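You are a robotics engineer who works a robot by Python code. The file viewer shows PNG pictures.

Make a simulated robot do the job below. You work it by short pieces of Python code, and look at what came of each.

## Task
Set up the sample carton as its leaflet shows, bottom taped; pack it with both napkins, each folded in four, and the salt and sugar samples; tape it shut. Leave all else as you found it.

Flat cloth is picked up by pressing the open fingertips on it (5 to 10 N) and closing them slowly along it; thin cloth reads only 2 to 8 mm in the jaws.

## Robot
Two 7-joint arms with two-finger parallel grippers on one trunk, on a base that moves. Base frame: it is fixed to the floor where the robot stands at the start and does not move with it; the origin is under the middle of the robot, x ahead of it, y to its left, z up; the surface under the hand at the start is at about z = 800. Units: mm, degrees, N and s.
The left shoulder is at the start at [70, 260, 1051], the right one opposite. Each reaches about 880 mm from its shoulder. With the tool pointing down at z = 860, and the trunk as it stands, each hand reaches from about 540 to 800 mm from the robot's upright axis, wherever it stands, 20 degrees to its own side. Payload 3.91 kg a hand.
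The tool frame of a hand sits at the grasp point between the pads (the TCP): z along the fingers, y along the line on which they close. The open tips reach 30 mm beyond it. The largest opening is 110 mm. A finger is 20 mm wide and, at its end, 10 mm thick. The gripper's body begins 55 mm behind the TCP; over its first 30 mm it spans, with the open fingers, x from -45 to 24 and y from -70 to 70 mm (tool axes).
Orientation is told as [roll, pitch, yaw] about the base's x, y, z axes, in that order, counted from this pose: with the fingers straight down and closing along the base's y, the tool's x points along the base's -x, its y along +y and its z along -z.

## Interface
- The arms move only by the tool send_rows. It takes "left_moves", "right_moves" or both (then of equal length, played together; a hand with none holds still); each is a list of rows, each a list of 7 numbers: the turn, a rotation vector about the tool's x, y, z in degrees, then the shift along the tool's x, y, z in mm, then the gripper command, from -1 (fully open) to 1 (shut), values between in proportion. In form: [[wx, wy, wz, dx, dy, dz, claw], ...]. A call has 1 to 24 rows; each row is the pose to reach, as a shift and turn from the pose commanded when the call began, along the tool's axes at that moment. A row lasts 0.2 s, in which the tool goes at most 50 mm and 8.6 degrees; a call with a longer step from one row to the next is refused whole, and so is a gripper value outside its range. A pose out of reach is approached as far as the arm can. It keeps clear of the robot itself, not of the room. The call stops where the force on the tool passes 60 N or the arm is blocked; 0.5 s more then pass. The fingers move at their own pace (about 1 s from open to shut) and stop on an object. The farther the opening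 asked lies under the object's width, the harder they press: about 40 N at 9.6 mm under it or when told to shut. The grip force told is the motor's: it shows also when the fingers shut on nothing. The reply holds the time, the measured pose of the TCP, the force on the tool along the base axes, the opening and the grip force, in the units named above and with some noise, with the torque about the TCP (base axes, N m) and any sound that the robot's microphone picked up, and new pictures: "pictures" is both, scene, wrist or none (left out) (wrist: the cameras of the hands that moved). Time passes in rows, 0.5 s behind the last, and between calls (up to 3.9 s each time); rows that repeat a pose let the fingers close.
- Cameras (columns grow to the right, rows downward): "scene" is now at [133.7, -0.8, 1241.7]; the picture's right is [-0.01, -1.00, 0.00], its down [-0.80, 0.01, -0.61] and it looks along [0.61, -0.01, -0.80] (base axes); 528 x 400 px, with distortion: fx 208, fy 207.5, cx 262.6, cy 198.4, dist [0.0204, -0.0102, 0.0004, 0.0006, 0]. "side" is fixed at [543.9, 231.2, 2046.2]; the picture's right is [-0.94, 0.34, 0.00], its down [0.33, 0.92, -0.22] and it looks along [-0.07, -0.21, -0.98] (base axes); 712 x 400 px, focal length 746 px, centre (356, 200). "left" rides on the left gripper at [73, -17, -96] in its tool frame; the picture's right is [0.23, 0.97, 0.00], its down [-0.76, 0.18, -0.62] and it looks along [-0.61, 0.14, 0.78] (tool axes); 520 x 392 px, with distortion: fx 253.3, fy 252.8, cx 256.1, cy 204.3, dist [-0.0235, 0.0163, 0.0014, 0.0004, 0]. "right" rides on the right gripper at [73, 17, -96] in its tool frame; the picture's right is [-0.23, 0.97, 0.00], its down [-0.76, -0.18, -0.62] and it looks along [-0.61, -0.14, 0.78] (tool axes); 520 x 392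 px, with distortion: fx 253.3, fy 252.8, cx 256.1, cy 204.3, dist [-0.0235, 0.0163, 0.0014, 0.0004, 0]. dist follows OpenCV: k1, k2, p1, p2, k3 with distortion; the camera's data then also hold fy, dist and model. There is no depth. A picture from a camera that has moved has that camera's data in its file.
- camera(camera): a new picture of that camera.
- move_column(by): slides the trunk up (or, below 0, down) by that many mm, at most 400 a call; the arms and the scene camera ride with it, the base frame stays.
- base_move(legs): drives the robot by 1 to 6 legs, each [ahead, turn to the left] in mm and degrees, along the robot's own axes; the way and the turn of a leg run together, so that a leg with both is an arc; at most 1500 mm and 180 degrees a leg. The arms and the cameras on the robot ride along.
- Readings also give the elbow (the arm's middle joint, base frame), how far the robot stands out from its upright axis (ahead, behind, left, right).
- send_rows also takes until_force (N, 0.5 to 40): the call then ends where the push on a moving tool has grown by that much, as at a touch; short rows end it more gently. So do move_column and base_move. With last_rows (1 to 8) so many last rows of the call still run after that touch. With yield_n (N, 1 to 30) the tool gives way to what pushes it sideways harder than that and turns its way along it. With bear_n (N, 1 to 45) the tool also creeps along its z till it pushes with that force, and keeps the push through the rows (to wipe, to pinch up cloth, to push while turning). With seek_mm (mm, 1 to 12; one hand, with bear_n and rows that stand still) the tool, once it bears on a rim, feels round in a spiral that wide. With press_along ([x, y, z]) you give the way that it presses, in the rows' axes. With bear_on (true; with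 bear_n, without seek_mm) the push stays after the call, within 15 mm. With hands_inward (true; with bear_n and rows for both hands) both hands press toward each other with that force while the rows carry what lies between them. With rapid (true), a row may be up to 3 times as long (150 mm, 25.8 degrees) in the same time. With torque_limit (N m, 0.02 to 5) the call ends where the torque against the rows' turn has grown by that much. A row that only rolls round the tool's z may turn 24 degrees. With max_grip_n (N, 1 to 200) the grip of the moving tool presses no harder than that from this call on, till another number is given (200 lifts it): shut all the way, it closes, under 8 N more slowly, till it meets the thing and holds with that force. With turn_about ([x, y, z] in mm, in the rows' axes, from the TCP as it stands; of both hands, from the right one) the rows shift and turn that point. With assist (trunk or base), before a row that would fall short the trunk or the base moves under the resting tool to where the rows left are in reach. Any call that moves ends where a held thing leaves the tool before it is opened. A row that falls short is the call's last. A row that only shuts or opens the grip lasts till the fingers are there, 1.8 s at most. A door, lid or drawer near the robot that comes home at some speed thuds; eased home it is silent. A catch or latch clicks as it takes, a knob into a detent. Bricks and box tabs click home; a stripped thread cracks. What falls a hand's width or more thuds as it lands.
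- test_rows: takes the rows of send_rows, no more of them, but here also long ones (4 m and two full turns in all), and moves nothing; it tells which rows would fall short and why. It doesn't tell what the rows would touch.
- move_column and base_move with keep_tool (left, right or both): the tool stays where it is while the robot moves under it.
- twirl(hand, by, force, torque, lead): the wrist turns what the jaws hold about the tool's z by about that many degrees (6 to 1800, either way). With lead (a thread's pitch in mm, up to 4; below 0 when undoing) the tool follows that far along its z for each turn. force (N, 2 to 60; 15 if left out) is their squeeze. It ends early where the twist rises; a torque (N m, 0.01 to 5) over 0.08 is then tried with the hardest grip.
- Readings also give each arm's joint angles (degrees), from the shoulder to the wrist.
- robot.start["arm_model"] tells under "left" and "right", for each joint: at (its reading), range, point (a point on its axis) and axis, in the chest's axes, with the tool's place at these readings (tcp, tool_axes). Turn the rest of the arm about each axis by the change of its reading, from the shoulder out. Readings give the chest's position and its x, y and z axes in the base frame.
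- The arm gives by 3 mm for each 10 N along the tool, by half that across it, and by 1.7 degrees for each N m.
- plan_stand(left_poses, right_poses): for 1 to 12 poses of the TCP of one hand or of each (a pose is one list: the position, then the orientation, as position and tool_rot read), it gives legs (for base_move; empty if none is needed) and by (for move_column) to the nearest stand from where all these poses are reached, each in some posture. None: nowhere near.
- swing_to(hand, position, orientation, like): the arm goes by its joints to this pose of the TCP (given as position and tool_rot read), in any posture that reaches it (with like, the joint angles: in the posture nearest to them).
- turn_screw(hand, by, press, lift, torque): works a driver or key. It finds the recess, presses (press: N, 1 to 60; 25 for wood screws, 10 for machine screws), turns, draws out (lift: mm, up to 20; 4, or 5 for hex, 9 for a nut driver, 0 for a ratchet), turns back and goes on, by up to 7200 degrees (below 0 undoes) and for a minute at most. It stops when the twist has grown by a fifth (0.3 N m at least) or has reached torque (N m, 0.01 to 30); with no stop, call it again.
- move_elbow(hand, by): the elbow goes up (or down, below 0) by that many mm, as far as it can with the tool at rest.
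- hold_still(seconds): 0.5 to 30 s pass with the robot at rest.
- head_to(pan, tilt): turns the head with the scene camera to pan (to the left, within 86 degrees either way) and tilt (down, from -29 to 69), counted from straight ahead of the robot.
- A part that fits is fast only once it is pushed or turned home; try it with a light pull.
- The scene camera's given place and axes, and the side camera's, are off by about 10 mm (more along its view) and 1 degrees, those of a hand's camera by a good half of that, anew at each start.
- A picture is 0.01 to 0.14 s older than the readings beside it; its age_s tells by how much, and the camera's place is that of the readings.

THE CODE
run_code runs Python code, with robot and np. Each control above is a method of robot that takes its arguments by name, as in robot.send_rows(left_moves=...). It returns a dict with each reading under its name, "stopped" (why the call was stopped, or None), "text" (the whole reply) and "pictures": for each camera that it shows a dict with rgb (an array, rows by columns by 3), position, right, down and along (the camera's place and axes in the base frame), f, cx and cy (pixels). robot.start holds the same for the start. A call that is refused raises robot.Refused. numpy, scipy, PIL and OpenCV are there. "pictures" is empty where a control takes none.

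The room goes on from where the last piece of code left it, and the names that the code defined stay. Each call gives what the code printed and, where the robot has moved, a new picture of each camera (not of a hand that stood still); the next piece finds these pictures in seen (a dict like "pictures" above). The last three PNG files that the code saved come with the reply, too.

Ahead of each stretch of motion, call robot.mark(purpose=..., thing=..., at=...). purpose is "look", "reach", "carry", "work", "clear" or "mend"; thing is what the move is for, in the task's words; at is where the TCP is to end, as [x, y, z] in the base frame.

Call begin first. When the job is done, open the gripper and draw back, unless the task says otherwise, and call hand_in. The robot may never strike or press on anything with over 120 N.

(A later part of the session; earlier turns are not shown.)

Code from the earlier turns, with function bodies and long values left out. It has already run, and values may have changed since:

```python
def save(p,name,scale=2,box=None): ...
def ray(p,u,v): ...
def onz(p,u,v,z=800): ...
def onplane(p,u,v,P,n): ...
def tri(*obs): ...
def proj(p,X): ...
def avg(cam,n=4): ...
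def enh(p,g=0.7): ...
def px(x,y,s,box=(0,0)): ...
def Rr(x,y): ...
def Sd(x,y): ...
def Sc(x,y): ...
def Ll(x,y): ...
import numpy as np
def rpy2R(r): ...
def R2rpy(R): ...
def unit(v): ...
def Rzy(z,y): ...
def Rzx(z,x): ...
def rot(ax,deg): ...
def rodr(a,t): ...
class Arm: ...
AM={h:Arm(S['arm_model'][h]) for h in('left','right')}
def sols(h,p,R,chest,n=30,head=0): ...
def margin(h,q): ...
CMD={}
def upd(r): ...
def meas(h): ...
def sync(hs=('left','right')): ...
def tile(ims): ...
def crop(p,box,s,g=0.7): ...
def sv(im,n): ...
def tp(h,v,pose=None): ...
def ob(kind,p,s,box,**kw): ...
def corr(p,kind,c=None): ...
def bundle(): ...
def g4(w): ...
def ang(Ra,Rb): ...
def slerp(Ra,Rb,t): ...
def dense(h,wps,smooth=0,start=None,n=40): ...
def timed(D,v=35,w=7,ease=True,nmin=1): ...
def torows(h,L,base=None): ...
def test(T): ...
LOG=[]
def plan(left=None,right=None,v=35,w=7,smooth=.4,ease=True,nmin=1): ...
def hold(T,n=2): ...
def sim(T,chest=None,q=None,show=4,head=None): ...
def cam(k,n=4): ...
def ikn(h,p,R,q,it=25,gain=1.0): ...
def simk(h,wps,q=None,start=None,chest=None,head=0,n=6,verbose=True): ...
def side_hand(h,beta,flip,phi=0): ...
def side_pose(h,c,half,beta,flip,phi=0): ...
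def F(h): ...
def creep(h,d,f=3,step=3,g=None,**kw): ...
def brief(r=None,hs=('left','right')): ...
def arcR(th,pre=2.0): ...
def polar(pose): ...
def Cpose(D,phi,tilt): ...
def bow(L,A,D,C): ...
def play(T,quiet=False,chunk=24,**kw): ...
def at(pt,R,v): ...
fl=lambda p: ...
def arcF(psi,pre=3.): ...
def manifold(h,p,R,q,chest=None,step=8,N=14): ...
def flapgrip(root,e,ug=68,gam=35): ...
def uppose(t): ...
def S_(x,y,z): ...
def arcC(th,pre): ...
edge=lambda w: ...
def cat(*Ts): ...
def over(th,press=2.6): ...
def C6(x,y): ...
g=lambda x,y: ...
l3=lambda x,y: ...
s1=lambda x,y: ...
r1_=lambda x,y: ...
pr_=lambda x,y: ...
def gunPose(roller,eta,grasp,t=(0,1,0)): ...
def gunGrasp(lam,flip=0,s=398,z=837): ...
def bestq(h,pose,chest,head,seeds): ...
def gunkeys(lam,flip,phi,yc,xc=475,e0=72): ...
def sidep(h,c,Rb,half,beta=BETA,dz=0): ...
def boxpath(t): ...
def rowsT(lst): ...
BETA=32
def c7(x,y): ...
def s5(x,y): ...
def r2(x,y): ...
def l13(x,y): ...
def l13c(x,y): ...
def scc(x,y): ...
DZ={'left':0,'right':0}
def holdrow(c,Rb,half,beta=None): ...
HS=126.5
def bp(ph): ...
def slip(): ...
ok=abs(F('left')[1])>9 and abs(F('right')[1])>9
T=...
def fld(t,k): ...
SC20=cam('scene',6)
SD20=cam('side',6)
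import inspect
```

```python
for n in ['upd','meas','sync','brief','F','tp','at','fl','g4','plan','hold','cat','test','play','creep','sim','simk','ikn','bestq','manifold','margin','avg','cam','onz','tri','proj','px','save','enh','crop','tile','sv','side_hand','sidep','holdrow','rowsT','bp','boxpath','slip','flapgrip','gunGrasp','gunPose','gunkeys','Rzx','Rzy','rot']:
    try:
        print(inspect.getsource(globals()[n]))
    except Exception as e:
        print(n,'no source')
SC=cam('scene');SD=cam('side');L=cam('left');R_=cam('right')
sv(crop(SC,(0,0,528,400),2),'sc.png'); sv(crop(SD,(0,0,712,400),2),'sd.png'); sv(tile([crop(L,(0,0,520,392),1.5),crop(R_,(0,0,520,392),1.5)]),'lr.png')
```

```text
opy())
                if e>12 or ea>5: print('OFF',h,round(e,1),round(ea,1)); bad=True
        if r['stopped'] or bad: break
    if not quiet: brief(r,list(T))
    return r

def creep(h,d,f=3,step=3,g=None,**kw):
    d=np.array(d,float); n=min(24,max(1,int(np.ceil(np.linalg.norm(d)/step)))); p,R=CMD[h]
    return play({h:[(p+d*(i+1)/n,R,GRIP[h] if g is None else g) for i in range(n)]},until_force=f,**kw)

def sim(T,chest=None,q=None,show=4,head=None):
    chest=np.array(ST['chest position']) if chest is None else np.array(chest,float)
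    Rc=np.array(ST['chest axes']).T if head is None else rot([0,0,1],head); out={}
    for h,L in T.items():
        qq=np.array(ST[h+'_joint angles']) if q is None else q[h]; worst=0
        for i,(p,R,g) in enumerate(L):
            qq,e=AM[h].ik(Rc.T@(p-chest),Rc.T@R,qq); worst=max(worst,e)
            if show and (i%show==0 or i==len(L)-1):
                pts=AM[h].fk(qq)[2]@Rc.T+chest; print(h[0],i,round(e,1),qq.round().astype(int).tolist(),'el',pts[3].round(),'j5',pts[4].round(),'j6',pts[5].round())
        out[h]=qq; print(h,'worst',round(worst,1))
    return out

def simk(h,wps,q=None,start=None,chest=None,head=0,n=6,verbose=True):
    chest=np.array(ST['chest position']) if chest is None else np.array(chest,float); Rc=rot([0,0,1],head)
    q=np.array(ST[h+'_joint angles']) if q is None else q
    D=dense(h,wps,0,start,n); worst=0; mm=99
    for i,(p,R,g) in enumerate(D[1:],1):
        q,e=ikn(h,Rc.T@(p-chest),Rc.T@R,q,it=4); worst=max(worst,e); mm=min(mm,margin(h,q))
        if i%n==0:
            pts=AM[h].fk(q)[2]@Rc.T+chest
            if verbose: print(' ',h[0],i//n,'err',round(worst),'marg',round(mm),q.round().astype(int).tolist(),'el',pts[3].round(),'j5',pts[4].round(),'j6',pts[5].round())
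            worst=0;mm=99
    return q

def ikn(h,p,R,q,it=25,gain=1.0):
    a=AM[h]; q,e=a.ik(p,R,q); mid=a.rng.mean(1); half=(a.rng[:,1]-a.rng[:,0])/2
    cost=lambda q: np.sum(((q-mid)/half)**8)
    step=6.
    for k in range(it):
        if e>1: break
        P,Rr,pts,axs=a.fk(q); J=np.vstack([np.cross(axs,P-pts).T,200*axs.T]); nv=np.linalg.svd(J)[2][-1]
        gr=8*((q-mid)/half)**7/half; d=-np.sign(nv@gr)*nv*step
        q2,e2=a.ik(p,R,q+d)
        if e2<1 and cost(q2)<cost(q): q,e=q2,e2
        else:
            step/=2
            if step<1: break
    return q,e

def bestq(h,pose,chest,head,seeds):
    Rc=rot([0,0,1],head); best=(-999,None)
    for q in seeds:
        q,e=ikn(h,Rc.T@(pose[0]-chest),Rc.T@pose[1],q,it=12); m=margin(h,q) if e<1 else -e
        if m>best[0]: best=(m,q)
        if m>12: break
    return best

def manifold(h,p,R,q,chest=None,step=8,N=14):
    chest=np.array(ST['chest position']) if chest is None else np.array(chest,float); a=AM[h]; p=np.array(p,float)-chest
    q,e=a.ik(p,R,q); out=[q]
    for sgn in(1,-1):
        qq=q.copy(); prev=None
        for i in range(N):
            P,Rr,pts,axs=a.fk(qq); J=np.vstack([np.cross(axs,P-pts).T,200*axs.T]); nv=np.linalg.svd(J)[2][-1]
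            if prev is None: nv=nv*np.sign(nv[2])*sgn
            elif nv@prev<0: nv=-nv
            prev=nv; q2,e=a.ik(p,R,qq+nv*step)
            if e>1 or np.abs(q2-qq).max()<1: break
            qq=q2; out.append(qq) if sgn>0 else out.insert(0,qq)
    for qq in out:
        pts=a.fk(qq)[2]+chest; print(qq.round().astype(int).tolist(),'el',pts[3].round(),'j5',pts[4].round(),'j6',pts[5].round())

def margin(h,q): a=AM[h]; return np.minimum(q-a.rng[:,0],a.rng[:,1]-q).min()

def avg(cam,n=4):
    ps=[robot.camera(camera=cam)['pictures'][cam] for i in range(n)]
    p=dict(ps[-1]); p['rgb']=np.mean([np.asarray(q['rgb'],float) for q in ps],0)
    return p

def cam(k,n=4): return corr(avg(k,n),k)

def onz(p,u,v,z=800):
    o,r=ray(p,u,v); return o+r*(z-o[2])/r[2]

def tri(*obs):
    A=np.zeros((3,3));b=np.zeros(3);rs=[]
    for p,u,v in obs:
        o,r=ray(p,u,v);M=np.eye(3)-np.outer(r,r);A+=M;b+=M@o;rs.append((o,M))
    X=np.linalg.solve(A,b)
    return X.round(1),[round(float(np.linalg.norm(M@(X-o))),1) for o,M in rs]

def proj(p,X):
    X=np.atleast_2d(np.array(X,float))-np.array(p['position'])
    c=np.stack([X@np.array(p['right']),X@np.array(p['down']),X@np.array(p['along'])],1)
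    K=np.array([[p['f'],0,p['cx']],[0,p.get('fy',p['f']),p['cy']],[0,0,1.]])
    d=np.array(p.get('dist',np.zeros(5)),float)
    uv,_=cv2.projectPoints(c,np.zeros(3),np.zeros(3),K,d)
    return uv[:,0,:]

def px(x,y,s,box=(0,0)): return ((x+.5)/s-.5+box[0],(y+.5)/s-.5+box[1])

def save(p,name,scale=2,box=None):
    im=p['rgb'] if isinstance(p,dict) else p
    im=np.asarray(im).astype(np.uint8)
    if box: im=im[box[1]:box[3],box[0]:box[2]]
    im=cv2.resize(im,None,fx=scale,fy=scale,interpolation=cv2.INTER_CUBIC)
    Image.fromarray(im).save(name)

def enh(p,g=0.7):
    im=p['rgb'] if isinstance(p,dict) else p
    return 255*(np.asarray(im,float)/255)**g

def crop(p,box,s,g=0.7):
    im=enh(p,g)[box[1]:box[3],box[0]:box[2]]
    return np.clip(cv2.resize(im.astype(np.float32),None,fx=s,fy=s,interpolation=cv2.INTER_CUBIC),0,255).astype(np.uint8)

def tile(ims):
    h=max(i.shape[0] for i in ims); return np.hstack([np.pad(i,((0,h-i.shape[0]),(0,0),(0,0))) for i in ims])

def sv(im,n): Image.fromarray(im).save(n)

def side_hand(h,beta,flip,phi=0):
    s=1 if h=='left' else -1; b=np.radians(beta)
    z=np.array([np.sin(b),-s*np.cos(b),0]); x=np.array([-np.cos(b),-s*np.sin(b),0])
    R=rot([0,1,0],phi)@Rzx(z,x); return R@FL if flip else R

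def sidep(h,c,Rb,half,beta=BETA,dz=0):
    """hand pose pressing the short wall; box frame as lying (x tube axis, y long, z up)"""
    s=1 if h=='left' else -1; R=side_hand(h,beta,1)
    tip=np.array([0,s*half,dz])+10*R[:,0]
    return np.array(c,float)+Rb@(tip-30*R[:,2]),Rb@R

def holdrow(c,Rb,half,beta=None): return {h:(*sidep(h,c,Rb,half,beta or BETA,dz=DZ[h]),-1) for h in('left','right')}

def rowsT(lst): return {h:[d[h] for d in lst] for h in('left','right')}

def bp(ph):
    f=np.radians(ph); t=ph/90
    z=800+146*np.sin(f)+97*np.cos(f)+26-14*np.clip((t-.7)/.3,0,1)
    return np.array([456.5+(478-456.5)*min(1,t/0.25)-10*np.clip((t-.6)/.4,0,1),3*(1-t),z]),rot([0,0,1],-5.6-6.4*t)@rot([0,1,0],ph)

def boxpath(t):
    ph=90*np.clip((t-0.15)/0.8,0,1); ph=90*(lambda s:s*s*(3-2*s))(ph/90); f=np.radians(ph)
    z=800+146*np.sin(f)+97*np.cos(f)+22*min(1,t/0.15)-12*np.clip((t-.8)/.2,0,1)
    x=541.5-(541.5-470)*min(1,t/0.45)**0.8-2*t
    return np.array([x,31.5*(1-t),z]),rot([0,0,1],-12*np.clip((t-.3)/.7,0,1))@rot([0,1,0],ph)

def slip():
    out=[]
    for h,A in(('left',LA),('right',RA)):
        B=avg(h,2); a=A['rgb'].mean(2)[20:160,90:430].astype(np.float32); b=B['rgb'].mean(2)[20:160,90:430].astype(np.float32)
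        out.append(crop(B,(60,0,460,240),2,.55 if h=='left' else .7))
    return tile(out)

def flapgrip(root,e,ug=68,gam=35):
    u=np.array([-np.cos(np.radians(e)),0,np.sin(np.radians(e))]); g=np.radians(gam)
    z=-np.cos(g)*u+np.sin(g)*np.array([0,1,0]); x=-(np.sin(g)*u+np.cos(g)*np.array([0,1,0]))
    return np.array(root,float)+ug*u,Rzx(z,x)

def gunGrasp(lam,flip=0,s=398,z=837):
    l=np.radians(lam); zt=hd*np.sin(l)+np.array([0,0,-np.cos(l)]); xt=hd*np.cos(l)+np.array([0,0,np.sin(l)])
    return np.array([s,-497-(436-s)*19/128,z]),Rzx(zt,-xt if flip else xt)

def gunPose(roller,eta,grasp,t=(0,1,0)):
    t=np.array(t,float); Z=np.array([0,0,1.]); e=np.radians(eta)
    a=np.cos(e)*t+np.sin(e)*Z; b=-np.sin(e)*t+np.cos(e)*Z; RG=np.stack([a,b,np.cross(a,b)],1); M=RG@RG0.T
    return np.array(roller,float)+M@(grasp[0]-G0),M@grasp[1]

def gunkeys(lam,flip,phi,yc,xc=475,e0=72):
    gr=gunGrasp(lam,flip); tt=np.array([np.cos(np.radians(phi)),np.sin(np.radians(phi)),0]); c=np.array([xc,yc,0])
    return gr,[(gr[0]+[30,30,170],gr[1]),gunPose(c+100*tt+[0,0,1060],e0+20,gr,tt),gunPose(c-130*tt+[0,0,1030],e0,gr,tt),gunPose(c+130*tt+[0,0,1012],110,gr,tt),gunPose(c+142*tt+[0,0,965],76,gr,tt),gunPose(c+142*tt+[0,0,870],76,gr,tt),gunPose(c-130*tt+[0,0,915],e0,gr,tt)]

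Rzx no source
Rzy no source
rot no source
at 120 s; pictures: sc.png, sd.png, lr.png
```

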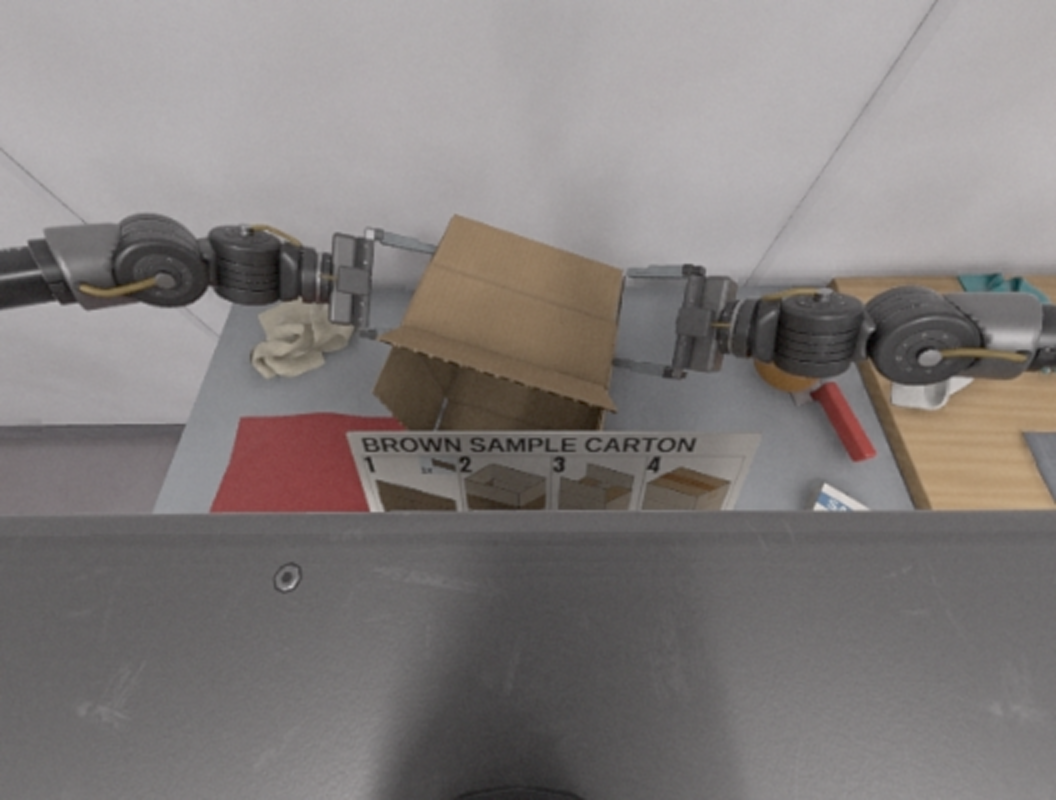

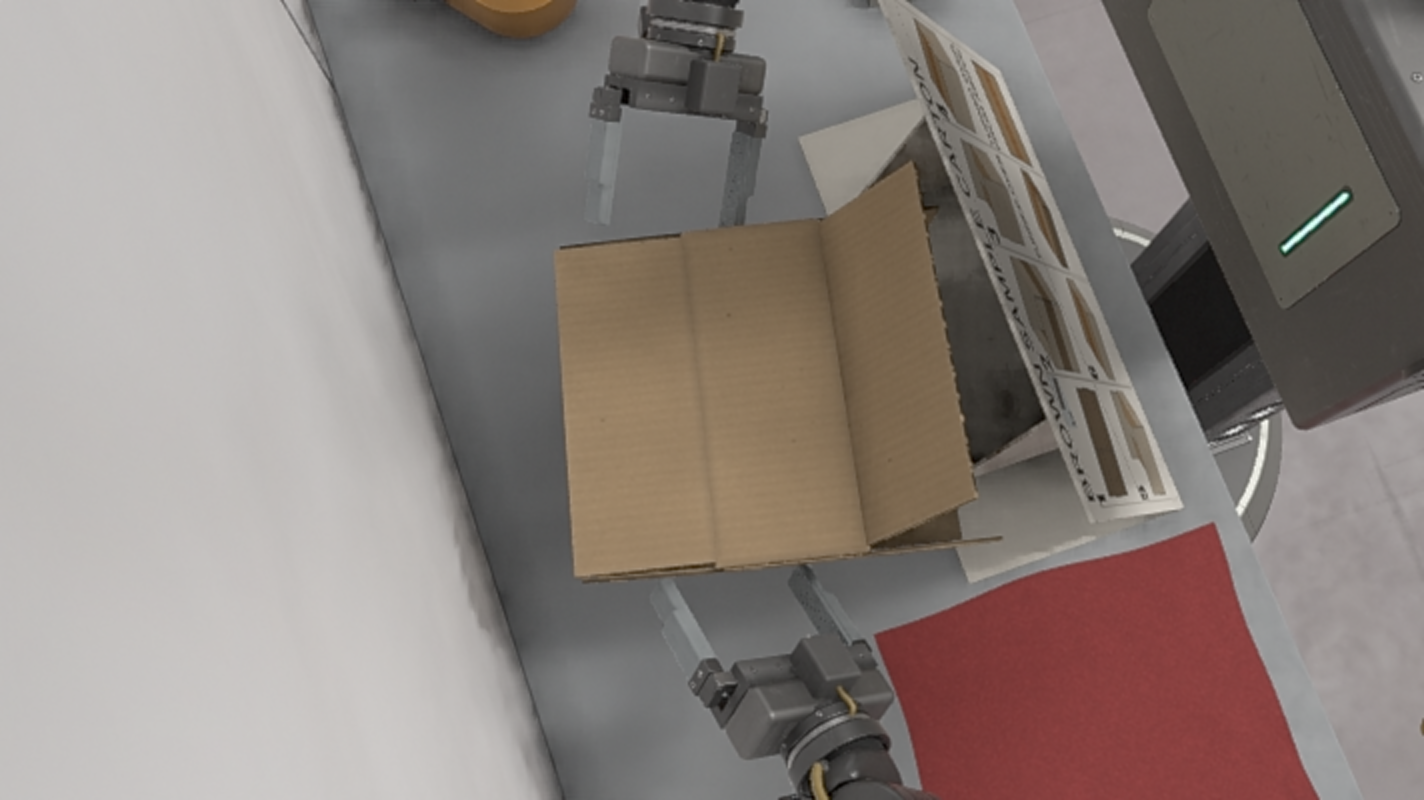

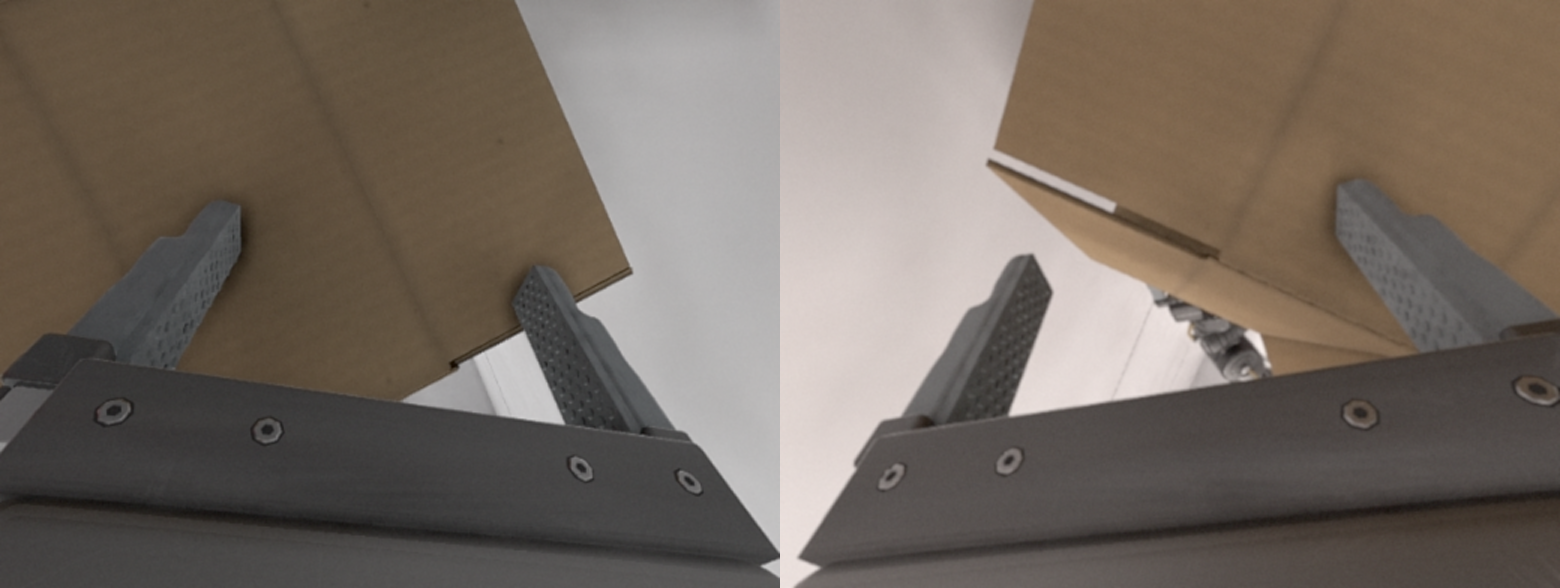

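```python
import re
def parse(t):
    d={}
    for l in t.split('\n'):
        if ':' in l:
            k,v=l.split(':',1); d[k]=v.strip()
    return d
for i,t in enumerate(LOG):
    d=parse(t)
    ex=[l for l in t.split('\n') if l.startswith('stopped') or l.startswith('sound') or 'heard' in l]
    print(i,d.get('clock'),'L',d.get('left_position'),d.get('left_tool_rot'),d.get('left_wrist_force'),d.get('left_gripper_width'),'| R',d.get('right_position'),d.get('right_tool_rot'),d.get('right_wrist_force'),d.get('right_moment'),d.get('right_gripper_width'),d.get('right_finger_force'),d.get('chest position'),ex)
```

```text
0, 953.5] [-8.5, 0.0, -180.0] [-0.1, -23.8, 5.1] [-1.11, -0.02, 0.03] 110.1 0.6 [-0.8, -0.7, 1280.1] []
7 29.3 L [481.0, 197.8, 830.0] [43.4, 0.1, -179.7] [0.4, 30.0, 6.4] 0.0 | R [479.3, -201.8, 961.6] [-7.1, 0.0, 179.7] [-0.3, -36.2, 9.3] [-1.78, 0.03, 0.12] 110.1 1.0 [-1.3, -1.5, 1283.3] []
8 32.4 L [521.8, 186.8, 830.3] [45.2, 0.0, 179.9] [-1.2, 3.5, 4.2] 0.0 | R [521.7, -237.7, 852.7] [-18.9, 0.0, 179.9] [0.0, -3.8, -0.9] [-0.14, 0.04, 0.02] 110.1 0.1 [-0.4, -0.3, 1283.3] []
9 36.1 L [358.5, -44.6, 856.6] [-0.1, -11.9, -89.9] [-0.1, 0.0, 0.3] 0.0 | R [540.1, -235.1, 840.6] [-7.7, 0.0, 179.9] [0.1, 0.0, -0.2] [0.0, 0.01, 0.0] 110.1 0.0 [0.2, -0.1, 1279.2] []
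10 36.9 L [361.4, -44.5, 835.5] [-0.1, -11.9, -90.0] [0.4, -0.2, -0.1] 0.0 | R [540.2, -235.3, 840.5] [-7.7, -0.1, 179.9] [0.0, 0.0, -0.1] [0.01, 0.0, 0.01] 110.1 0.2 [0.3, -0.2, 1279.2] []
11 39.8 L [386.4, -44.4, 835.8] [-0.1, -11.9, -89.9] [-1.8, 0.3, -0.4] 0.0 | R [540.3, -235.1, 840.2] [-7.7, -0.1, 179.9] [0.2, -0.1, -0.1] [0.01, 0.02, 0.01] 110.1 0.0 [0.2, -0.2, 1280.4] ["stopped in row 12 (left hand): the force on the tool changed by as much as was asked; the commanded pose now lies on the row's line, as far along as the tool got"]
12 42.3 L [397.5, -44.7, 886.8] [-0.9, -11.9, -90.0] [-12.5, -0.7, 0.0] 0.0 | R [539.5, -235.2, 842.2] [-8.0, 0.1, 179.8] [0.9, -0.4, 2.4] [0.13, 0.02, -0.05] 110.1 0.1 [-1.8, -0.2, 1280.4] []
13 45.0 L [498.5, -44.6, 925.8] [-0.2, -11.9, -90.0] [-3.0, 0.4, 3.5] 0.0 | R [561.9, -234.3, 839.5] [-6.3, 0.1, 179.9] [0.0, 0.3, 0.1] [-0.05, 0.0, 0.0] 110.1 0.1 [-0.6, -0.1, 1275.4] []
14 46.7 L [401.9, -44.7, 918.3] [0.1, -11.7, -90.0] [0.1, -0.2, 0.2] 44.3 | R [562.3, -234.5, 839.3] [-6.4, 0.1, 179.9] [0.1, 0.1, -0.1] [-0.02, 0.02, 0.01] 110.1 0.0 [0.1, -0.4, 1274.5] []
15 48.4 L [348.8, -46.9, 887.6] [-1.0, -8.9, -89.7] [-11.2, -0.2, 6.4] 108.3 | R [561.6, -234.6, 839.3] [-6.4, 0.1, 179.9] [0.4, -0.3, 0.0] [0.03, 0.05, 0.0] 110.1 0.1 [-0.8, -0.5, 1274.6] []
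16 50.4 L [352.9, -38.0, 945.4] [-0.8, -9.0, -89.6] [0.3, -0.1, 0.0] 71.8 | R [562.3, -234.4, 839.2] [-6.3, 0.1, 179.9] [0.3, 0.2, -0.1] [-0.03, 0.05, 0.0] 110.1 0.1 [0.1, -0.1, 1274.8] []
17 54.3 L [371.7, -20.3, 1190.0] [-0.1, -24.8, -89.8] [0.2, -0.1, -0.1] 41.8 | R [385.0, -286.2, 896.1] [-55.9, -21.7, 118.4] [0.3, -0.2, -0.2] [-0.01, 0.02, 0.02] 32.8 0.1 [0.2, -0.2, 1276.1] []
18 56.6 L [371.7, -20.3, 1190.0] [-0.1, -24.8, -89.8] [0.5, 0.0, -0.2] 41.8 | R [436.2, -239.9, 854.7] [-56.1, -22.0, 118.5] [0.2, -0.2, 1.0] [0.08, 0.01, -0.02] 2.9 40.0 [0.1, -0.2, 1276.1] []
19 59.4 L [371.8, -20.3, 1190.0] [-0.1, -24.8, -89.8] [0.5, -0.2, 0.3] 41.8 | R [414.9, -268.1, 1040.9] [0.8, -35.2, 89.4] [0.3, 0.1, -0.1] [-0.02, 0.04, 0.01] 0.0 30.7 [0.3, -0.3, 1274.4] ['stopped in row 12 (right hand): the held thing left the tool; the commanded pose is now the measured one']
20 62.6 L [333.2, -66.8, 905.8] [-0.1, -9.0, -89.9] [0.3, 0.1, 0.4] 0.0 | R [519.9, -289.5, 903.1] [-15.1, -0.1, -179.9] [0.2, -0.1, 0.1] [-0.01, 0.04, 0.01] 108.0 0.1 [0.1, -0.2, 1272.0] []
21 64.6 L [418.3, -66.2, 906.5] [-0.2, -9.0, -89.9] [-0.3, -0.5, -0.1] 0.0 | R [519.9, -289.9, 903.2] [-15.1, -0.1, 180.0] [0.5, 0.1, 0.2] [-0.02, 0.05, 0.01] 108.0 0.1 [0.1, -0.4, 1274.1] []
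22 67.2 L [344.3, -72.1, 852.7] [-1.1, -6.9, -89.7] [0.5, -0.1, 0.0] 110.1 | R [519.8, -269.5, 847.1] [-15.1, -0.1, 180.0] [0.3, 0.3, 0.2] [-0.07, 0.03, 0.01] 108.0 0.0 [0.2, -0.4, 1274.0] []
23 68.0 L [349.7, -71.6, 838.2] [-2.9, -6.8, -89.5] [0.1, -0.1, 0.2] 110.1 | R [519.8, -269.6, 847.1] [-15.1, -0.1, 180.0] [0.3, 0.2, 0.2] [-0.04, 0.03, 0.0] 108.0 0.0 [0.4, -0.3, 1274.0] []
24 69.8 L [349.0, -72.4, 834.2] [-0.6, -6.5, -89.3] [-2.8, 4.7, 22.9] 109.6 | R [518.4, -268.6, 848.5] [-15.0, 0.0, 180.0] [0.3, 0.3, 0.2] [-0.06, 0.04, 0.0] 108.0 0.1 [-2.1, 0.8, 1274.1] []
25 71.6 L [349.0, -72.5, 834.2] [-0.6, -6.5, -89.3] [-2.6, 5.0, 22.6] 109.6 | R [518.5, -260.4, 848.0] [-14.9, 0.0, 180.0] [0.9, -1.3, 0.4] [-0.09, 0.02, 0.02] 108.2 0.9 [-1.9, 0.6, 1274.0] ["stopped in row 6 (right hand): the force on the tool changed by as much as was asked; the commanded pose now lies on the row's line, as far along as the tool got"]
26 74.1 L [349.1, -72.8, 834.3] [-0.7, -6.4, -89.0] [-2.9, 6.4, 23.4] 109.6 | R [518.8, -233.3, 939.1] [-13.8, 0.1, 179.9] [1.3, -9.8, 4.2] [-0.64, 0.01, 0.07] 109.1 4.1 [-2.3, -0.5, 1274.1] []
27 76.3 L [349.1, -72.6, 834.4] [-0.8, -6.5, -89.2] [-2.8, 5.0, 22.7] 109.6 | R [518.3, -134.0, 1012.3] [-14.9, 0.0, 180.0] [-0.1, -1.3, 0.0] [-0.09, 0.05, -0.01] 108.2 1.3 [-2.1, 0.5, 1276.8] []
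28 78.0 L [349.1, -72.6, 834.4] [-0.8, -6.5, -89.2] [-2.5, 4.5, 22.5] 109.6 | R [518.0, -107.0, 1020.0] [-15.5, 0.3, 179.9] [-0.4, -1.4, 3.6] [0.07, 0.11, -0.01] 47.0 6.2 [-2.4, 0.6, 1276.9] []
29 79.1 L [349.1, -72.6, 834.2] [-0.6, -6.5, -89.2] [-3.0, 4.9, 24.1] 109.6 | R [518.1, -106.4, 1020.4] [-15.2, 0.3, 180.0] [0.1, -1.1, 0.7] [0.0, 0.05, 0.01] 45.8 0.9 [-2.4, 0.7, 1276.8] ["stopped in row 3 (right hand): the force on the tool changed by as much as was asked; the commanded pose now lies on the row's line, as far along as the tool got"]
30 79.7 L [349.1, -72.6, 834.2] [-0.6, -6.5, -89.2] [-2.5, 4.9, 24.2] 109.6 | R [518.2, -105.9, 1020.4] [-14.9, 0.0, 180.0] [0.1, -0.9, 5.9] [0.12, 0.07, 0.03] 45.8 0.1 [-2.8, 0.8, 1276.9] []
31 82.7 L [366.3, -29.5, 1090.9] [-2.1, -9.1, -90.0] [-2.0, 0.0, 2.6] 109.8 | R [518.5, -106.7, 1020.2] [-15.1, 0.0, -179.9] [-0.3, -0.9, 7.5] [0.19, 0.06, 0.06] 45.8 0.2 [-1.4, -0.1, 1277.0] []
32 86.5 L [503.1, 330.4, 1116.4] [64.5, -13.4, -135.3] [0.9, 0.0, 0.3] 110.1 | R [523.1, 52.3, 969.9] [-3.6, -0.3, -179.8] [-2.1, -3.7, 8.8] [-0.06, 0.13, 0.1] 46.1 1.4 [-0.7, 0.5, 1276.7] ['stopped in row 17 (right hand): the force on the tool passed its limit at 67 N (the readings are from after the stop); the commanded pose is now the measured one']
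33 89.6 L [504.2, 329.3, 1116.6] [64.4, -13.4, -135.4] [0.4, -0.4, 0.0] 110.1 | R [523.2, -119.3, 1070.3] [-4.1, -0.1, -179.9] [0.3, -0.1, 0.1] [0.0, 0.04, 0.0] 45.6 0.0 [0.2, -0.6, 1278.7] []
34 94.4 L [526.5, 198.6, 897.9] [89.7, 0.0, -135.2] [0.6, -0.5, 0.1] 110.1 | R [528.1, -238.9, 891.9] [-90.5, 0.0, 134.8] [0.6, 0.0, -0.2] [-0.03, 0.02, 0.04] 109.1 0.0 [-0.0, -0.0, 1277.6] []
35 97.2 L [526.1, 193.5, 897.6] [89.7, 0.0, -135.1] [0.8, 2.1, 0.4] 110.1 | R [528.9, -130.1, 892.1] [-90.5, 0.0, 134.7] [0.7, -3.0, 0.1] [-0.04, 0.03, 0.02] 109.1 0.1 [0.1, -0.1, 1278.0] []
36 98.3 L [525.9, 192.9, 897.8] [89.6, 0.1, -134.7] [-0.3, 9.8, -0.3] 110.1 | R [528.5, -130.1, 891.9] [-90.6, -0.1, 134.3] [0.6, -10.2, -0.1] [0.08, 0.03, -0.11] 109.1 0.0 [-0.0, 0.2, 1278.0] []
37 102.8 L [470.0, 171.4, 1004.8] [54.5, -29.7, -129.4] [1.1, 3.2, 0.1] 110.1 | R [443.6, -141.6, 1000.0] [-55.1, -29.9, 121.2] [0.1, -3.0, 0.0] [-0.15, 0.07, 0.13] 109.1 0.1 [0.2, 0.1, 1278.2] []
38 106.8 L [473.5, 235.4, 917.8] [89.7, 0.1, -156.9] [1.1, -0.3, 0.2] 110.1 | R [405.6, -232.1, 931.5] [-90.5, 0.2, 138.9] [0.4, 0.0, -0.2] [-0.05, 0.02, 0.01] 109.1 0.1 [-0.2, 0.0, 1278.8] []
39 108.5 L [445.0, 166.5, 898.2] [90.2, 0.0, -153.9] [1.0, -0.3, 0.0] 110.1 | R [402.5, -268.7, 897.9] [-90.2, -0.3, 142.3] [0.7, 0.0, -0.2] [-0.05, 0.02, 0.05] 109.1 0.0 [0.3, -0.2, 1278.5] []
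40 111.6 L [445.3, 167.2, 898.3] [90.1, 0.1, -153.3] [2.4, 15.9, 1.3] 109.9 | R [413.3, -159.1, 897.7] [-90.1, -0.1, 141.8] [-1.6, -16.9, 2.0] [-0.02, 0.05, -0.07] 109.1 0.0 [-0.4, 0.0, 1278.5] []
41 113.7 L [465.3, 167.2, 922.5] [90.0, 0.1, -153.3] [2.1, 14.2, -0.6] 109.9 | R [433.4, -159.2, 921.9] [-90.1, -0.2, 141.7] [-0.8, -14.5, -0.6] [0.02, 0.03, -0.08] 109.1 0.0 [0.2, 0.0, 1278.4] []
42 116.2 L [489.1, 166.3, 968.8] [78.9, -16.8, -152.7] [2.5, 14.2, -1.1] 109.9 | R [449.5, -159.1, 968.5] [-78.7, -16.9, 138.5] [-1.3, -15.0, -0.9] [0.08, 0.09, -0.13] 109.1 0.0 [0.2, -0.1, 1277.5] []
43 119.8 L [500.2, 158.6, 1006.9] [52.9, -44.1, -142.4] [1.3, 2.5, 0.0] 110.1 | R [448.3, -154.4, 1006.6] [-52.6, -43.9, 123.0] [-0.1, -2.5, 0.2] [-0.14, 0.07, 0.14] 109.1 0.1 [0.3, -0.1, 1278.9] []
at 120 s; pictures: none, as the robot has not moved
```

```python
for i in [17,18,19,35,36,37,40,41,42,43]:
    d=parse(LOG[i]); print(i,d['clock'],'L',d['left_joint angles'],d['left_elbow'],'R',d['right_joint angles'],d['right_elbow'],d['robot x, y, heading'],d['chest axes'])
print(AM['left'].rng.tolist(),AM['right'].rng.tolist())
```

```text
17 54.3 L [121.8, 14.9, -95.4, 125.5, -50.2, 15.0, 121.7] [389.0, 328.0, 1471.0] R [48.1, 74.2, -111.3, 126.9, 22.8, -14.8, -14.7] [160.0, -616.0, 1180.0] [2.2, -6.1, 0.1] [[1.0, 0.0, -0.0001], [0.0, 1.0, 0.0001], [0.0001, -0.0001, 1.0]]
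18 56.6 L [121.8, 14.9, -95.4, 125.5, -50.2, 15.0, 121.7] [389.0, 328.0, 1471.0] R [47.6, 61.6, -108.5, 116.8, 21.9, -17.9, -10.7] [215.0, -579.0, 1130.0] [2.2, -6.1, 0.1] [[1.0, 0.0001, -0.0001], [-0.0001, 1.0, 0.0002], [0.0001, -0.0002, 1.0]]
19 59.4 L [122.6, 14.9, -96.1, 125.5, -49.3, 15.3, 121.8] [386.1, 328.1, 1473.0] R [98.0, 65.9, -103.7, 125.1, -52.1, 16.9, 63.5] [251.0, -593.0, 1292.0] [2.2, -6.1, 0.1] [[1.0, 0.0, -0.0002], [0.0, 1.0, 0.0002], [0.0002, -0.0002, 1.0]]
35 97.2 L [43.2, 48.0, -104.2, 95.2, 45.0, 7.8, -33.7] [254.0, 521.0, 1072.0] R [41.1, 40.3, -101.4, 94.5, 44.1, 2.8, -38.4] [267.0, -482.0, 1042.0] [2.1, -6.1, -0.0] [[1.0, -0.0015, -0.0001], [0.0015, 1.0, 0.0001], [0.0001, -0.0001, 1.0]]
36 98.3 L [43.1, 48.0, -104.1, 95.6, 45.1, 7.2, -34.2] [253.0, 521.1, 1072.0] R [40.8, 40.3, -101.3, 94.5, 44.4, 2.6, -38.5] [266.0, -482.0, 1041.0] [2.1, -6.1, -0.0] [[1.0, -0.0015, -0.0001], [0.0015, 1.0, -0.0001], [0.0001, 0.0001, 1.0]]
37 102.8 L [75.2, 61.1, -106.2, 127.5, -7.3, -15.2, 16.8] [271.0, 576.0, 1217.0] R [70.3, 56.5, -108.5, 135.2, 2.3, -35.0, 14.7] [286.0, -560.0, 1190.0] [2.1, -6.1, -0.0] [[1.0, -0.0015, -0.0002], [0.0015, 1.0, -0.0001], [0.0002, 0.0001, 1.0]]
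40 111.6 L [45.3, 51.3, -110.2, 100.3, 38.4, 21.9, -37.9] [247.0, 537.0, 1089.0] R [38.3, 50.6, -111.3, 108.9, 48.7, 9.4, -47.4] [222.9, -534.0, 1065.0] [2.1, -6.1, -0.0] [[1.0, -0.0015, 0.0003], [0.0015, 1.0, 0.0], [-0.0003, 0.0, 1.0]]
41 113.7 L [48.7, 52.4, -108.9, 102.2, 35.5, 20.3, -36.1] [255.0, 542.0, 1103.0] R [41.6, 51.9, -109.9, 111.4, 45.7, 6.9, -45.8] [231.0, -540.0, 1080.0] [2.1, -6.1, -0.0] [[1.0, -0.0015, -0.0002], [0.0015, 1.0, 0.0], [0.0002, 0.0, 1.0]]
42 116.2 L [62.3, 56.9, -108.8, 110.6, 17.7, 11.2, -14.4] [271.0, 561.0, 1161.0] R [53.7, 57.6, -110.1, 123.6, 31.2, -9.3, -24.6] [246.0, -564.0, 1135.0] [2.1, -6.1, -0.0] [[1.0, -0.0015, -0.0002], [0.0015, 1.0, 0.0], [0.0002, 0.0, 1.0]]
43 119.8 L [79.2, 55.0, -107.3, 110.1, -10.2, 16.6, 24.8] [306.0, 553.0, 1225.0] R [72.6, 60.5, -108.7, 129.8, 0.3, -15.3, 26.6] [268.0, -576.0, 1206.0] [2.2, -6.1, -0.0] [[1.0, -0.0015, -0.0003], [0.0015, 1.0, 0.0001], [0.0003, -0.0001, 1.0]]
[[-66.0, 170.0], [-23.0, 147.0], [-147.0, 147.0], [2.0, 144.0], [-84.0, 84.0], [-115.0, 115.0], [-172.0, 172.0]] [[-66.0, 170.0], [-23.0, 147.0], [-147.0, 147.0], [2.0, 144.0], [-84.0, 84.0], [-115.0, 115.0], [-172.0, 172.0]]
at 120 s; pictures: none, as the robot has not moved
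```

```python
def T2(a,b): return tri((SC,*px(*a,2)),(SD,*px(*b,2)))
print('far left top',T2((455,215),(576,577)))
print('far right top',T2((623,268),(555,250)))
print('flap tip L',T2((381,338),(977,497)))
print('flap tip R',T2((617,410),(912,162)))
print('left short flap top near corner',T2((373,392),(1001,539)))
for h in('left','right'):
    for s in(1,-1): print(h,s,tp(h,[-10,s*60,30]).round(1))
# rib edge in plane y=98
for q in[(975,471),(1040,430),(1062,452)]: print(onplane(SD,*px(*q,2),[0,98,0],[0,1,0]).round())
for q in[(565,798),(305,2),(440,420)]: print(onz(SD,*px(*q,2)).round())
sv(crop(SD,(380,30,620,310),5,.6),'a.png'); sv(crop(SC,(160,90,350,230),6,.6),'b.png')
print(DZ)
```

```text
far left top (array([ 603.9,   99.6, 1043.7]), [0.9, 0.9])
far right top (array([ 544.2, -140.2,  998.6]), [0.3, 0.3])
flap tip L (array([ 346.7,  145.5, 1116. ]), [2.9, 2.9])
flap tip R (array([ 288.9,  -92.6, 1066.9]), [0.8, 0.8])
left short flap top near corner (array([ 325.3,  172.8, 1042.5]), [0.4, 0.4])
left 1 [ 547.6  119.2 1035.2]
left -1 [450.7 135.9 966.5]
right 1 [ 408.9 -116.9  966.1]
right -1 [ 506.  -132.7 1034.7]
[273.  98. 810.]
[240.  98. 925.]
[172.  98. 717.]
[683. 234. 800.]
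[ 685. -516.  800.]
[685. -99. 800.]
{'left': 0, 'right': 0}
at 120 s; pictures: a.png, b.png
```

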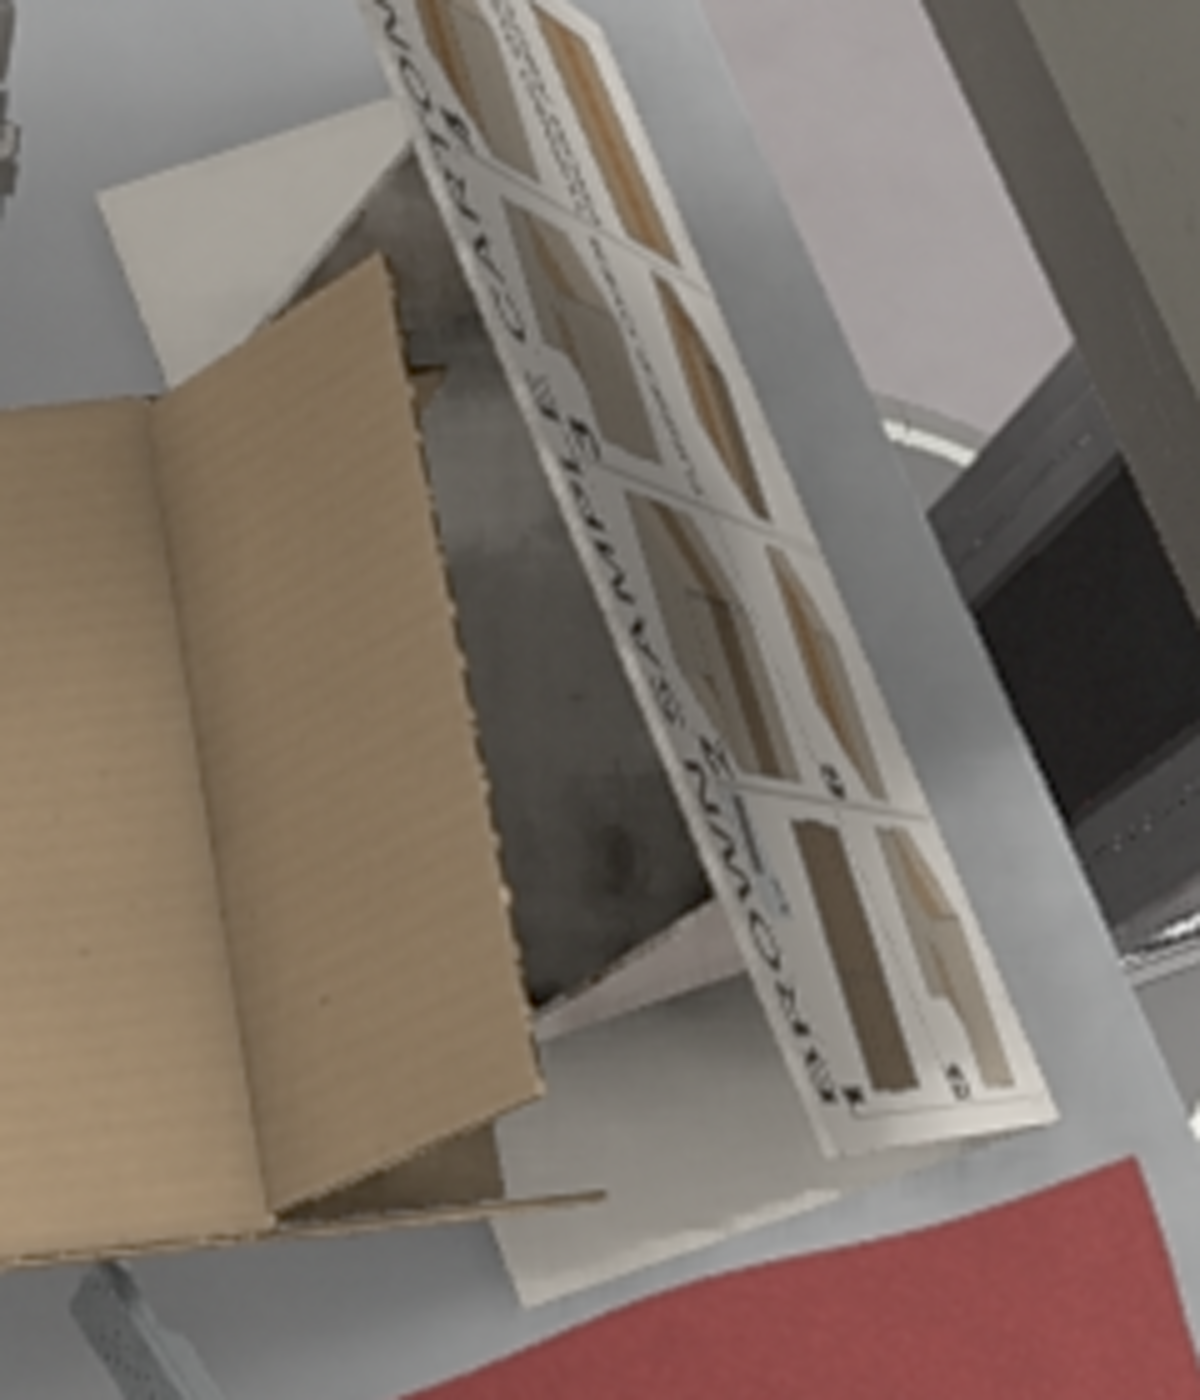

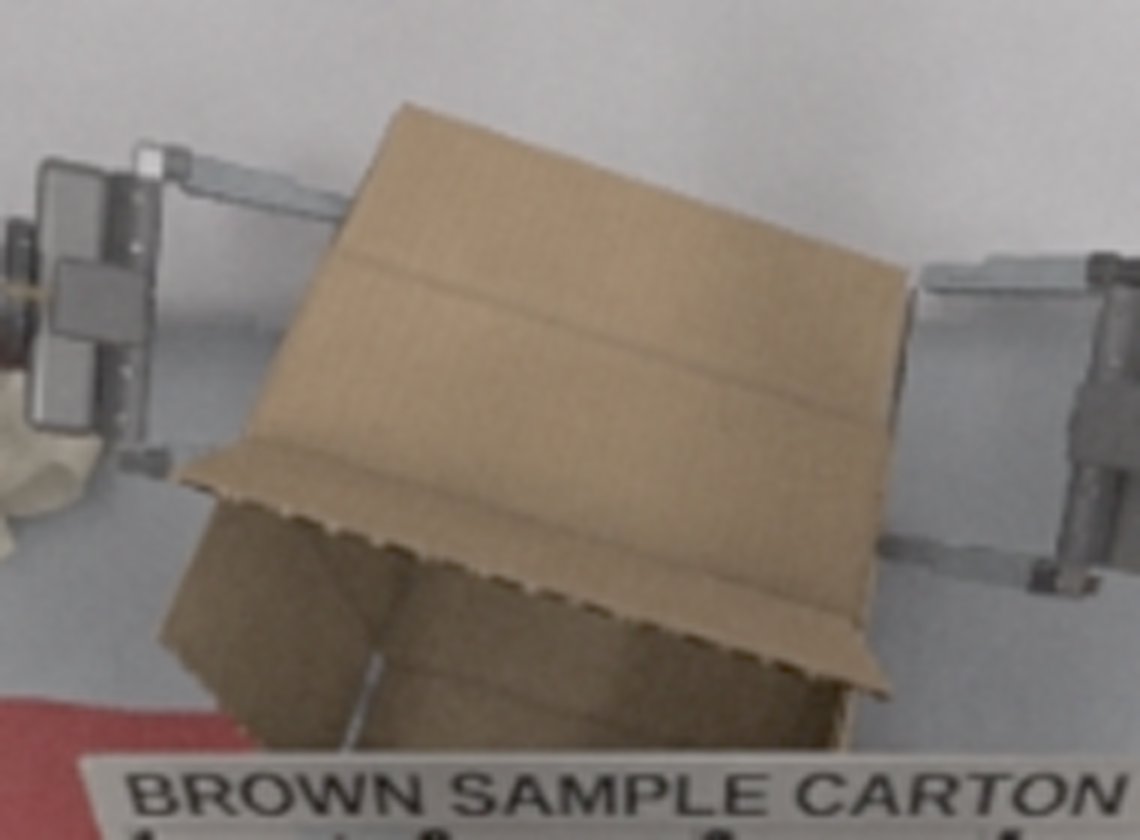

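```python
Rb0=rot([0,0,1],-14.5); c0=np.array([432,15,0.])
LOW={'left':np.array([-10,-60,30.]),'right':np.array([-10,60,30.])}
for h in LOW: print(h,(Rb0.T@(tp(h,LOW[h],CMD[h])-c0)).round(1), CMD[h][0].round(1))
def lowpose(h,tipb,ph,tilt,yaw=-14.5):
    s=1 if h=='left' else -1
    R=rot([0,0,1],yaw)@rot([1,0,0],-s*tilt)@rot([0,1,0],ph)@side_hand(h,BETA,1)
    return c0+Rb0@np.array(tipb,float)-R@LOW[h],R
Lw=[(*lowpose('left',(-14,133,955),52,6,-13),-1),(*lowpose('left',(-10,140,905),34,7),-1),(*lowpose('left',(-4,142,860),12,3),-1),(*lowpose('left',(0,141,837),0,0),-1)]
Rw=[(*lowpose('right',(8,-134,960),54,13,-14),-1),(*lowpose('right',(6,-135,905),36,11),-1),(*lowpose('right',(3,-137,860),12,4),-1),(*lowpose('right',(0,-138,837),0,0),-1)]
for h,W in(('left',Lw),('right',Rw)):
    for w in W: print(h,'upper tip',(Rb0.T@(tp(h,LOW[h]*[1,-1,1],w[:2])-c0)).round(),'tcp',w[0].round())
T=plan(left=Lw,right=Rw,v=12,w=4.5); print(len(T['left'])); sim(T,show=6); print(test(T))
```

```text
left [-12.2 119.8 966.8] [ 499.5  156.9 1007.3]
right [   9.8 -132.2  966.8] [ 447.5 -153.2 1007.3]
left upper tip [  80.  143. 1028.] tcp [501. 172. 994.]
left upper tip [  57.  152. 1004.] tcp [493. 182. 955.]
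left upper tip [ 21. 148. 977.] tcp [477. 185. 919.]
left upper tip [  0. 141. 957.] tcp [468. 183. 897.]
right upper tip [ 105. -149. 1029.] tcp [ 440. -165.  993.]
right upper tip [  77. -154. 1000.] tcp [ 422. -164.  951.]
right upper tip [  28. -145.  977.] tcp [ 397. -153.  918.]
right upper tip [  -0. -138.  957.] tcp [ 383. -147.  897.]
18
l 0 0.0 [79, 55, -107, 110, -9, 17, 24] el [ 305.  553. 1222.] j5 [ 439.  387. 1126.] j6 [ 470.  329. 1086.]
l 6 0.0 [67, 56, -108, 102, 6, 28, 7] el [ 286.  556. 1179.] j5 [ 419.  415. 1046.] j6 [ 461.  360. 1012.]
l 12 0.0 [56, 54, -109, 97, 22, 31, -16] el [ 271.  548. 1134.] j5 [378. 419. 972.] j6 [428. 366. 944.]
l 17 0.1 [49, 51, -109, 91, 33, 35, -32] el [ 264.  533. 1100.] j5 [355. 413. 920.] j6 [410. 364. 897.]
left worst 0.1
r 0 0.0 [71, 61, -109, 130, 3, -15, 25] el [ 264. -577. 1200.] j5 [ 341. -377. 1106.] j6 [ 361. -305. 1083.]
r 6 0.0 [49, 59, -109, 125, 33, -8, -4] el [ 229. -570. 1128.] j5 [ 271. -377. 1004.] j6 [ 312. -312.  997.]
r 12 0.0 [36, 52, -110, 121, 50, -4, -39] el [ 211. -543. 1069.] j5 [ 216. -347.  941.] j6 [ 269. -290.  939.]
r 17 0.0 [30, 48, -110, 114, 57, 3, -58] el [ 199. -521. 1035.] j5 [ 187. -329.  900.] j6 [ 245. -277.  897.]
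right worst 0.2
TEST 18 rows: every row is in reach
{'stopped': None, 'text': 'every row is in reach', 'every row is in reach': '', 'pictures': {}}
at 120 s; pictures: scene, side
```

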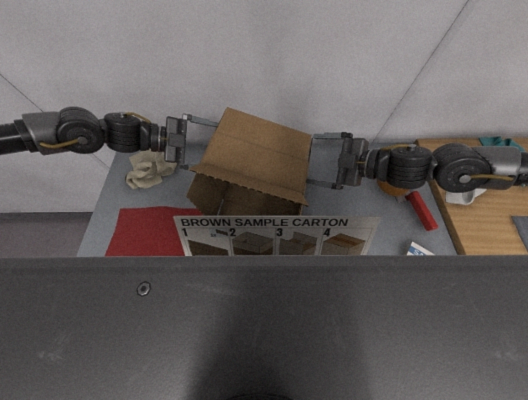

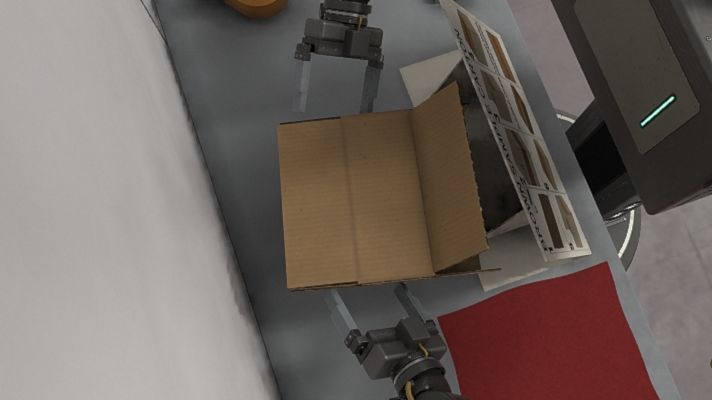

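```python
Lw=[(*lowpose('left',(-14,133,955),52,6,-11),-1),(*lowpose('left',(-10,140,905),34,7,-11),-1),(*lowpose('left',(-4,142,860),12,3,-11),-1),(*lowpose('left',(0,141,837),0,0,-11),-1)]
Rw=[(*lowpose('right',(8,-134,960),54,13,-11),-1),(*lowpose('right',(6,-135,905),36,11,-10),-1),(*lowpose('right',(3,-137,860),12,4,-9),-1),(*lowpose('right',(0,-138,837),0,0,-9),-1)]
T=plan(left=Lw,right=Rw,v=12,w=4.5)
robot.mark(purpose='mend',thing='sample carton',at=fl(Lw[-1][0]))
r=play(T,until_force=7)
SC=cam('scene');SD=cam('side');L=cam('left');R_=cam('right')
sv(crop(SC,(100,60,440,280),4),'sc.png'); sv(crop(SD,(200,0,620,400),3),'sd.png'); sv(tile([crop(L,(0,0,520,392),1.5),crop(R_,(0,0,520,392),1.5)]),'lr.png')
```

```text
NOTE ['stops so far: 1, the hardest at 67 N']
stopped: stopped in row 12 (left hand): the force on the tool changed by as much as was asked; the commanded pose now lies on the row's line, as far along as the tool got | clock 124.2
L [484.0, 185.0, 938.3] [83.1, -20.9, -159.0] F [0.9, -0.2, 0.8] M [0.0, 0.03, -0.07] w 110.1 0.0 q [57, 56, -108, 101, 21, 26, -11]
R [413.1, -158.3, 934.9] [-83.7, -23.1, 138.8] F [0.7, -0.8, 0.3] M [-0.09, 0.04, 0.03] w 109.1 0.1 q [44, 55, -112, 120, 42, -1, -26]
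at 124 s; pictures: scene, right, left, side, sc.png, sd.png, lr.png
```

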